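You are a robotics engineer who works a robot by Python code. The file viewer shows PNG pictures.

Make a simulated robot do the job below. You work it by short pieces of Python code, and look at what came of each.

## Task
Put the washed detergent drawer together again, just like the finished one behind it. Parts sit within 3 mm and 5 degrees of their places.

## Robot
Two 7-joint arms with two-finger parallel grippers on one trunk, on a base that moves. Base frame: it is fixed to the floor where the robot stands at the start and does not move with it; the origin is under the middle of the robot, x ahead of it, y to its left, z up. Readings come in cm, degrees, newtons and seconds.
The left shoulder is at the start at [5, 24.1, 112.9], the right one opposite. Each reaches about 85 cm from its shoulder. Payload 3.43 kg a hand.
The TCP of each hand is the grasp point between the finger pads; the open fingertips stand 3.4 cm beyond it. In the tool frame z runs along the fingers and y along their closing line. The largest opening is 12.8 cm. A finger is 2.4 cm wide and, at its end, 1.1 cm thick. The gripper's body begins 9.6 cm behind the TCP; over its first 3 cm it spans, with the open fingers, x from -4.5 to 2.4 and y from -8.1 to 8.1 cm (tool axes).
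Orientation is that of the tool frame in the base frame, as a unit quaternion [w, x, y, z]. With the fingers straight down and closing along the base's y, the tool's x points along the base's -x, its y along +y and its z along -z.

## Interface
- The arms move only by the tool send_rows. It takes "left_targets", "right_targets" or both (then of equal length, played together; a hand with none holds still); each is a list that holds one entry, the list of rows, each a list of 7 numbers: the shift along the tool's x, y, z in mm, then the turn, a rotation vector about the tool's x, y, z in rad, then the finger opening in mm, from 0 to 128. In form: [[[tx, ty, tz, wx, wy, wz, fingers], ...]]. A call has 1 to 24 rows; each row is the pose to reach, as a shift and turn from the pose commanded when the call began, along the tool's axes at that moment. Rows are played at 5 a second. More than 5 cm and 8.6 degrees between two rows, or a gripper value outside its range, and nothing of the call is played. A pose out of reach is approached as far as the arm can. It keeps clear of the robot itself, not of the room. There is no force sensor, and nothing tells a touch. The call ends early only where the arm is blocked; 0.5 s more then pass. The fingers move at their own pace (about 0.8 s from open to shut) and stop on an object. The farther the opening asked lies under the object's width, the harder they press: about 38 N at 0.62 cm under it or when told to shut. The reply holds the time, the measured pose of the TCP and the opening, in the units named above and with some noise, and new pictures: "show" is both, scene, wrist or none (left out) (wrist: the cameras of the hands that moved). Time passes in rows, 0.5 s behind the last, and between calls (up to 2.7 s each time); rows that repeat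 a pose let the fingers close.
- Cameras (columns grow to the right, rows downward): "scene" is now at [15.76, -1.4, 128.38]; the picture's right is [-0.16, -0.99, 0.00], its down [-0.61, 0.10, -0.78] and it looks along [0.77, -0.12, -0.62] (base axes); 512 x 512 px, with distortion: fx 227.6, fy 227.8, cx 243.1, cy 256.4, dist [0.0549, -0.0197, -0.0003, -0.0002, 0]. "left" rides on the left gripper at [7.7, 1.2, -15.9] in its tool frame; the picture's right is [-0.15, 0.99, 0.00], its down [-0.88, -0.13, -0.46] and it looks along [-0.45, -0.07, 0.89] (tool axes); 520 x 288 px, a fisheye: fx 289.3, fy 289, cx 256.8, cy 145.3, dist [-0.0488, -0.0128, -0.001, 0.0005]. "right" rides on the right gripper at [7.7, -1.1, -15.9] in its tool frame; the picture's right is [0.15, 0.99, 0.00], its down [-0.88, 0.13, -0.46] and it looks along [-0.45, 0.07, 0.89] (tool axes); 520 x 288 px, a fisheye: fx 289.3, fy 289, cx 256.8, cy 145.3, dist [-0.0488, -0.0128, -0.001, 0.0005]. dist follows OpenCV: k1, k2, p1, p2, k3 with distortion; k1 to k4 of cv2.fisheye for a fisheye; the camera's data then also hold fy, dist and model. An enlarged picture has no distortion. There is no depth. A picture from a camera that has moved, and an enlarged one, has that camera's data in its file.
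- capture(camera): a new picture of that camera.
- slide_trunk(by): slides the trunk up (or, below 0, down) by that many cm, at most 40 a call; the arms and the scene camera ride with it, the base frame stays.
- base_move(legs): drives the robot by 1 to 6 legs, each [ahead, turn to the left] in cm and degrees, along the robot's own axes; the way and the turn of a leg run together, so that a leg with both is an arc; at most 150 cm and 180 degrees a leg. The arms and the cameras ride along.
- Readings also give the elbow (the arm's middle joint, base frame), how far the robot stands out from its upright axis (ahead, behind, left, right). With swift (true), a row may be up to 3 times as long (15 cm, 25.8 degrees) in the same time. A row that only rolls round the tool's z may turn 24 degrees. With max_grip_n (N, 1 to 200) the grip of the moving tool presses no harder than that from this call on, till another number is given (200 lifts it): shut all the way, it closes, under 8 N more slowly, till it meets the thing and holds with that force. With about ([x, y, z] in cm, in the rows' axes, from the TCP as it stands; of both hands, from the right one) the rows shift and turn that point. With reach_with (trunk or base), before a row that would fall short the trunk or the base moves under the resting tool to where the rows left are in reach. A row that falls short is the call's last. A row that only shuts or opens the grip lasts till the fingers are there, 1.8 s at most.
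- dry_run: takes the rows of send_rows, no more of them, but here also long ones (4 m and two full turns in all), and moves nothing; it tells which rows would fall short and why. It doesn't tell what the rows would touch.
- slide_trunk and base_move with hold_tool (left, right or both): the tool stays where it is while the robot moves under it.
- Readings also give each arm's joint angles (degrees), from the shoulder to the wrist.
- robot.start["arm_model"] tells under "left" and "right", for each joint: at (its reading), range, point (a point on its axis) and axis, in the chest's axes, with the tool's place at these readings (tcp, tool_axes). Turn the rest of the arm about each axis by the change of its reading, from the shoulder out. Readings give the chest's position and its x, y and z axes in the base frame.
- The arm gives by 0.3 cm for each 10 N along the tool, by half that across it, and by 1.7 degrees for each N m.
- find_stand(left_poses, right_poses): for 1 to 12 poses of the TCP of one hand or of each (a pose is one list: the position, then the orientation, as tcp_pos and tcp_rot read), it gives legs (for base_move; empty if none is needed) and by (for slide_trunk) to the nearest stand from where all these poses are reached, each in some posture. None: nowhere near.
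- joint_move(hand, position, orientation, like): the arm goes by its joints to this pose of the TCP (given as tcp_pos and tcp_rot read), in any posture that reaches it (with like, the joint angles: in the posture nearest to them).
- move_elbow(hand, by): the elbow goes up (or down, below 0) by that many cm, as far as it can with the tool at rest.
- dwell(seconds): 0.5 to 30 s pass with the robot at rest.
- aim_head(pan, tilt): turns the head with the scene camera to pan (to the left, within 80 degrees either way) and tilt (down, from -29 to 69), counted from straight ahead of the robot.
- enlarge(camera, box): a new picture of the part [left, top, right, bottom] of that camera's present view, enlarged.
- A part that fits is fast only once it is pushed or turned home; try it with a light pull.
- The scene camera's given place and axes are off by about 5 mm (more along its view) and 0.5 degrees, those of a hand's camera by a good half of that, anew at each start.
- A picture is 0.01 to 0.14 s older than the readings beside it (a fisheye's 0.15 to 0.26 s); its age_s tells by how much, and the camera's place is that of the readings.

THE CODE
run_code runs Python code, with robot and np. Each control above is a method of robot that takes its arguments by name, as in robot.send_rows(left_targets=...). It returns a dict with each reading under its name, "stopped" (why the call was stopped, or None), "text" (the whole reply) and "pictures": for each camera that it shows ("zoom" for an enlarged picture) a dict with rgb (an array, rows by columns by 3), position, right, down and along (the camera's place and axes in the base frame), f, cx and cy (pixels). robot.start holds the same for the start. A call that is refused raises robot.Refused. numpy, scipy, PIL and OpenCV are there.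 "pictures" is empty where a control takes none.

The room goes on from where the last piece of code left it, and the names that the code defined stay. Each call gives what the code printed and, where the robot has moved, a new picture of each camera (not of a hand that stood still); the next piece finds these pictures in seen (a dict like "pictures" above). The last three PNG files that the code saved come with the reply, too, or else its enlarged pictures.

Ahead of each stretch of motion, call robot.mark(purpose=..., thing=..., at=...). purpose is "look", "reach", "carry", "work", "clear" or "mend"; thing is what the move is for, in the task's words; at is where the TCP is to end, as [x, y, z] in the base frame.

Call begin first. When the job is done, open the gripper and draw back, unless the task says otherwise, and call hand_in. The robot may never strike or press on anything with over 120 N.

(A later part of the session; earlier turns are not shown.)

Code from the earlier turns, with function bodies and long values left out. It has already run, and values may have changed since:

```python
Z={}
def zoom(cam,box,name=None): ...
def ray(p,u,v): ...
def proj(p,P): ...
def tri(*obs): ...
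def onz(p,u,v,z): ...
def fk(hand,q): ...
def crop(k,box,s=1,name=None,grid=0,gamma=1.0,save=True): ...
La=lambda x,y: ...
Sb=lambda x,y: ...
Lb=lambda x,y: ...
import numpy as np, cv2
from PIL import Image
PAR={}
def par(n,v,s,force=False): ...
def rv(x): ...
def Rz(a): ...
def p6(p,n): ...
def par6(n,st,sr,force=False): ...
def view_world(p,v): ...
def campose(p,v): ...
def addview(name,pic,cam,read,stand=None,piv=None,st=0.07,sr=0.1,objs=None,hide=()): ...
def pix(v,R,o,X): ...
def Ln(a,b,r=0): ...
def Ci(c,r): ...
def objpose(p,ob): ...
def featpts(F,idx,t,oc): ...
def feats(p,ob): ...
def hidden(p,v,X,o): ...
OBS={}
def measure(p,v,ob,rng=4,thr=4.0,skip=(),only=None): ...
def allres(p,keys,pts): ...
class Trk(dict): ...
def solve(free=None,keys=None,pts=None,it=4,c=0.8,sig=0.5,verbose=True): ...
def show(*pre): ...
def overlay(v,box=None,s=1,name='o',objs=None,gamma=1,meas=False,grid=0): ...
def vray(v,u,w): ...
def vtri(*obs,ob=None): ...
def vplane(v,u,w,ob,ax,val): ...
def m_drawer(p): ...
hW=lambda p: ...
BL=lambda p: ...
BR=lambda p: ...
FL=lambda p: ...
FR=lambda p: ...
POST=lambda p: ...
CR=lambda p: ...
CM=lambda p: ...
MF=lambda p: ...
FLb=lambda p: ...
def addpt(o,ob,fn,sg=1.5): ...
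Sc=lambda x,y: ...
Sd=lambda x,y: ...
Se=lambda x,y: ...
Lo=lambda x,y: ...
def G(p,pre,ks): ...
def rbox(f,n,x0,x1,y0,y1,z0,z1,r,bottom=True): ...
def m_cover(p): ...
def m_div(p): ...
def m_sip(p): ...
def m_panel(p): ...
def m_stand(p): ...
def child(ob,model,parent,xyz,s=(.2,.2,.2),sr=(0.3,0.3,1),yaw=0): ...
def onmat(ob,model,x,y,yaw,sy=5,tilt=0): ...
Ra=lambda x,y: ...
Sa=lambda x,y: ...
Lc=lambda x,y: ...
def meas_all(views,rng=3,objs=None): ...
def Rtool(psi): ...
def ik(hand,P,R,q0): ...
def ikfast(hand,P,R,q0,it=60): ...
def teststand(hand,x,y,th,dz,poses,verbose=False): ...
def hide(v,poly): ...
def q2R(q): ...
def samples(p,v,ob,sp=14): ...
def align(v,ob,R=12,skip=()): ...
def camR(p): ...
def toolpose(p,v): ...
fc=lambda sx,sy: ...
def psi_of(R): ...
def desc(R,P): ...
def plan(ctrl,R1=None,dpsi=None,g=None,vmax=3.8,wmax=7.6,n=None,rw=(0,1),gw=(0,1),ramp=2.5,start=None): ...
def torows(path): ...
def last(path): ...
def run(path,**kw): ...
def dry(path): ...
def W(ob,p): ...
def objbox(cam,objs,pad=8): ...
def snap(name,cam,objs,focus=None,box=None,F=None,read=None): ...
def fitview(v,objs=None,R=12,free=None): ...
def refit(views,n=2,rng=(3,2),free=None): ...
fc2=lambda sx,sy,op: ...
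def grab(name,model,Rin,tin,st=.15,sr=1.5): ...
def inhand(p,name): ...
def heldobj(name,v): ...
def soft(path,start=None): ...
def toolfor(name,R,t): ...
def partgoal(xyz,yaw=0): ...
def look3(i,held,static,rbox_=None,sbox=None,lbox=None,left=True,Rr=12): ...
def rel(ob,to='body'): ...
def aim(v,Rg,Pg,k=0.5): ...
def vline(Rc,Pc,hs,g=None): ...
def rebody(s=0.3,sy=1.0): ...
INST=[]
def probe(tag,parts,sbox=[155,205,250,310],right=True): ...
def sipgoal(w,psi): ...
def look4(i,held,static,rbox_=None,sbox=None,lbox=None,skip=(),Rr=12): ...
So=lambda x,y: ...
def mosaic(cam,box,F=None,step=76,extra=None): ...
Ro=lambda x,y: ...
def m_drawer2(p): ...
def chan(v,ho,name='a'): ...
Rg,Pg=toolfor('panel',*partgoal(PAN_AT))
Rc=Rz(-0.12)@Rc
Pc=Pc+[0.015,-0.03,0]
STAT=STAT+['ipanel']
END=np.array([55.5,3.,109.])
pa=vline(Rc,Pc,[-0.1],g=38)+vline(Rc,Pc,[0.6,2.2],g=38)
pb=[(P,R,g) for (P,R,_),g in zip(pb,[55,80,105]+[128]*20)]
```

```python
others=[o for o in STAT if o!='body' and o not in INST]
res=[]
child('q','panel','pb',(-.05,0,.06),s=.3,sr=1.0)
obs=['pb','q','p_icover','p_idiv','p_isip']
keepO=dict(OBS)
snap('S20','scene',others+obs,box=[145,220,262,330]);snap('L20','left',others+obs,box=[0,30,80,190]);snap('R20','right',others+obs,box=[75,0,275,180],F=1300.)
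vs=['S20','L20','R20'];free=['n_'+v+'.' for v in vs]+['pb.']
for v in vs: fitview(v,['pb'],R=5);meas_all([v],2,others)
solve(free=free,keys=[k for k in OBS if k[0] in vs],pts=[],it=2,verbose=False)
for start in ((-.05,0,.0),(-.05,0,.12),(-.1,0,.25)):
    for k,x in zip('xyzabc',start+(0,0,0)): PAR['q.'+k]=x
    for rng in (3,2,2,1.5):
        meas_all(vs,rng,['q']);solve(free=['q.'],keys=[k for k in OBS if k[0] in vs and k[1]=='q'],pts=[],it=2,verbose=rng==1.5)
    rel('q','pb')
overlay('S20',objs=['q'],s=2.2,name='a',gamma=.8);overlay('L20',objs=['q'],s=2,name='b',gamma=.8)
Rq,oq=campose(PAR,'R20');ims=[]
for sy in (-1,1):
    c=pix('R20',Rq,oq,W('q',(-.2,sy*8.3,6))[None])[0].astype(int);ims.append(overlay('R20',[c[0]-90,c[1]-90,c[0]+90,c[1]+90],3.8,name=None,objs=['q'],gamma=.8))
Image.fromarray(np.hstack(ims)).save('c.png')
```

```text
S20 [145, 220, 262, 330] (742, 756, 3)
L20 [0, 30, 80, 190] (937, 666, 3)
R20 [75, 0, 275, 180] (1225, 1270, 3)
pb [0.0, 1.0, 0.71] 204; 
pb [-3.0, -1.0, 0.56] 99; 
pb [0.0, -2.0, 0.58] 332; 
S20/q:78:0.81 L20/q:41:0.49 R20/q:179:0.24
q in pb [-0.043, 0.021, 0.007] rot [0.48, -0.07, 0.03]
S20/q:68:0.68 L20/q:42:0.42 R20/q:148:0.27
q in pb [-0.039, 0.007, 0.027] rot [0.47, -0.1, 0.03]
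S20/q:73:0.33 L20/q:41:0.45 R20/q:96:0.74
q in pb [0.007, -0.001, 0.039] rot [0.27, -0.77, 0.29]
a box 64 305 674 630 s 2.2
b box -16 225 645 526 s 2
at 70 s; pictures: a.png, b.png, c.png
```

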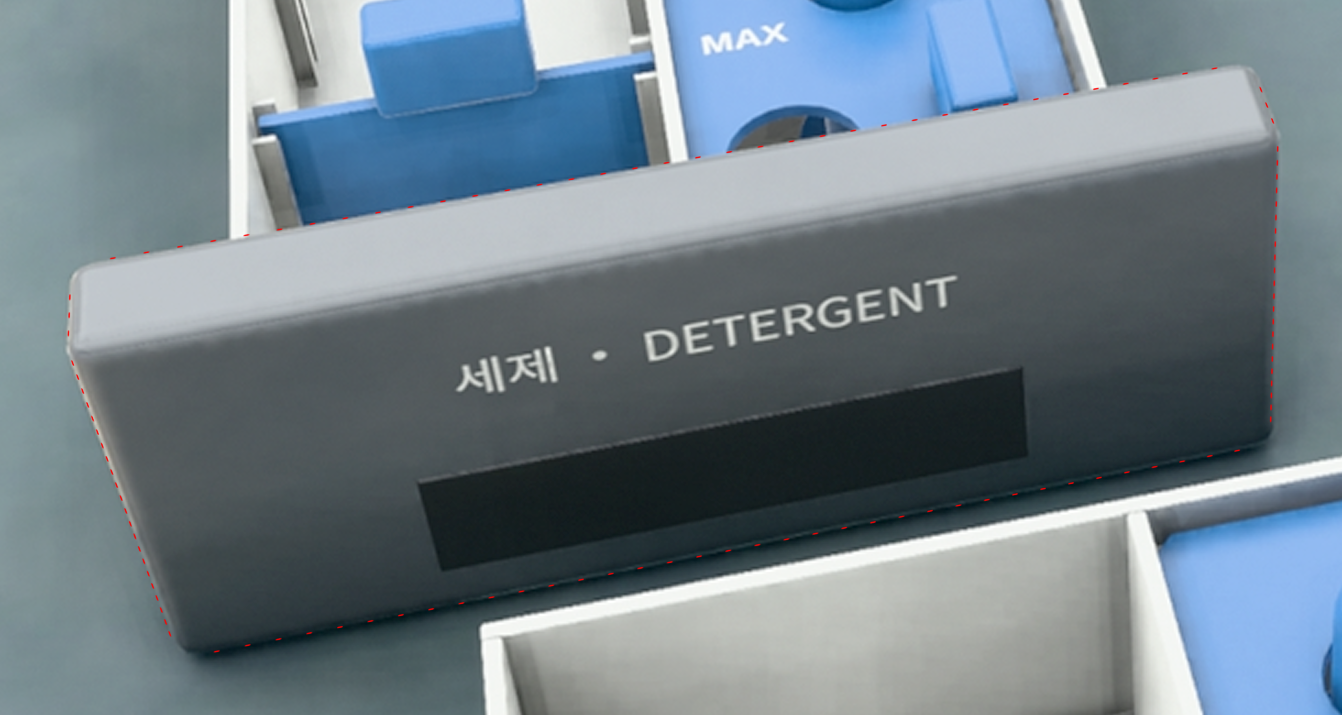

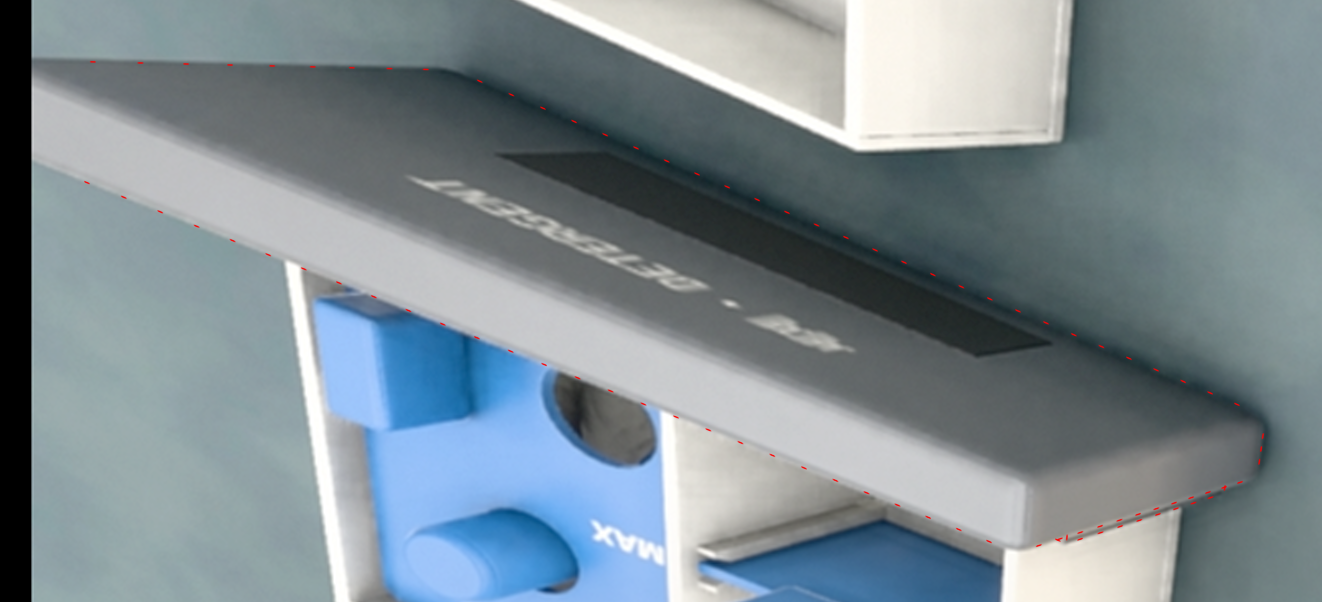

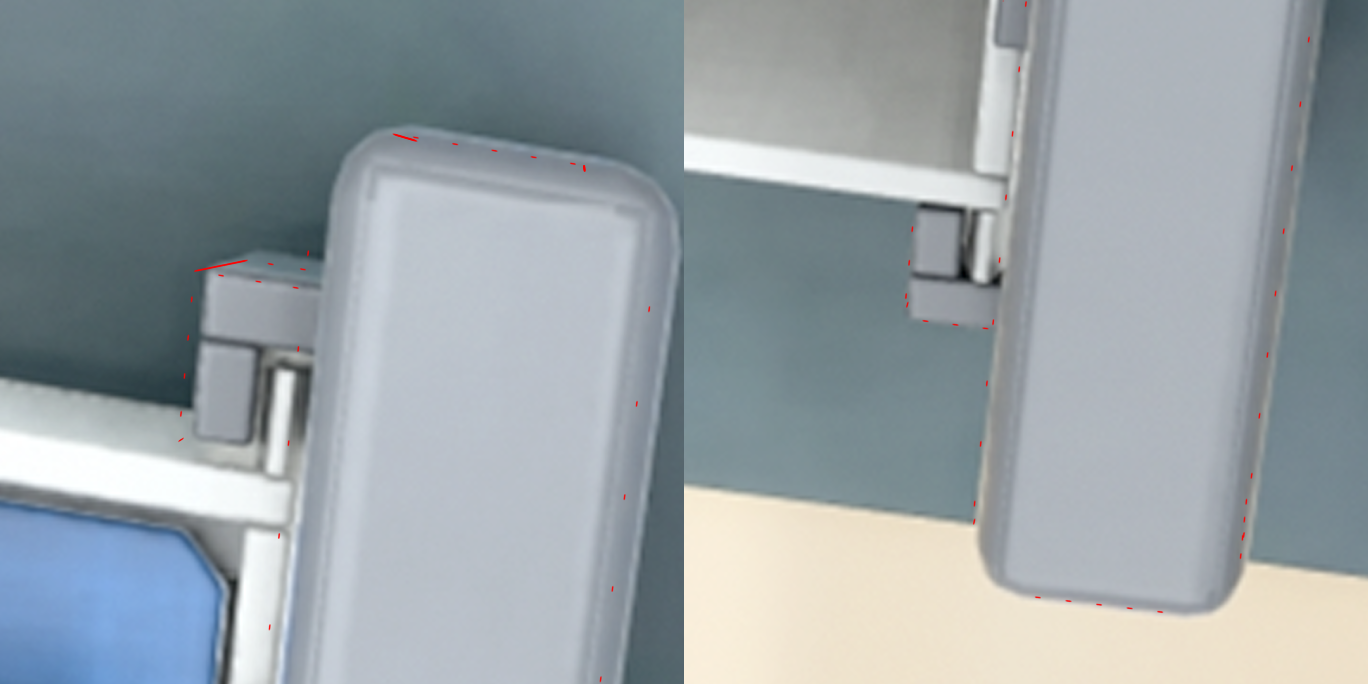

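Request:
hand_in()

```text
Handed in.
```

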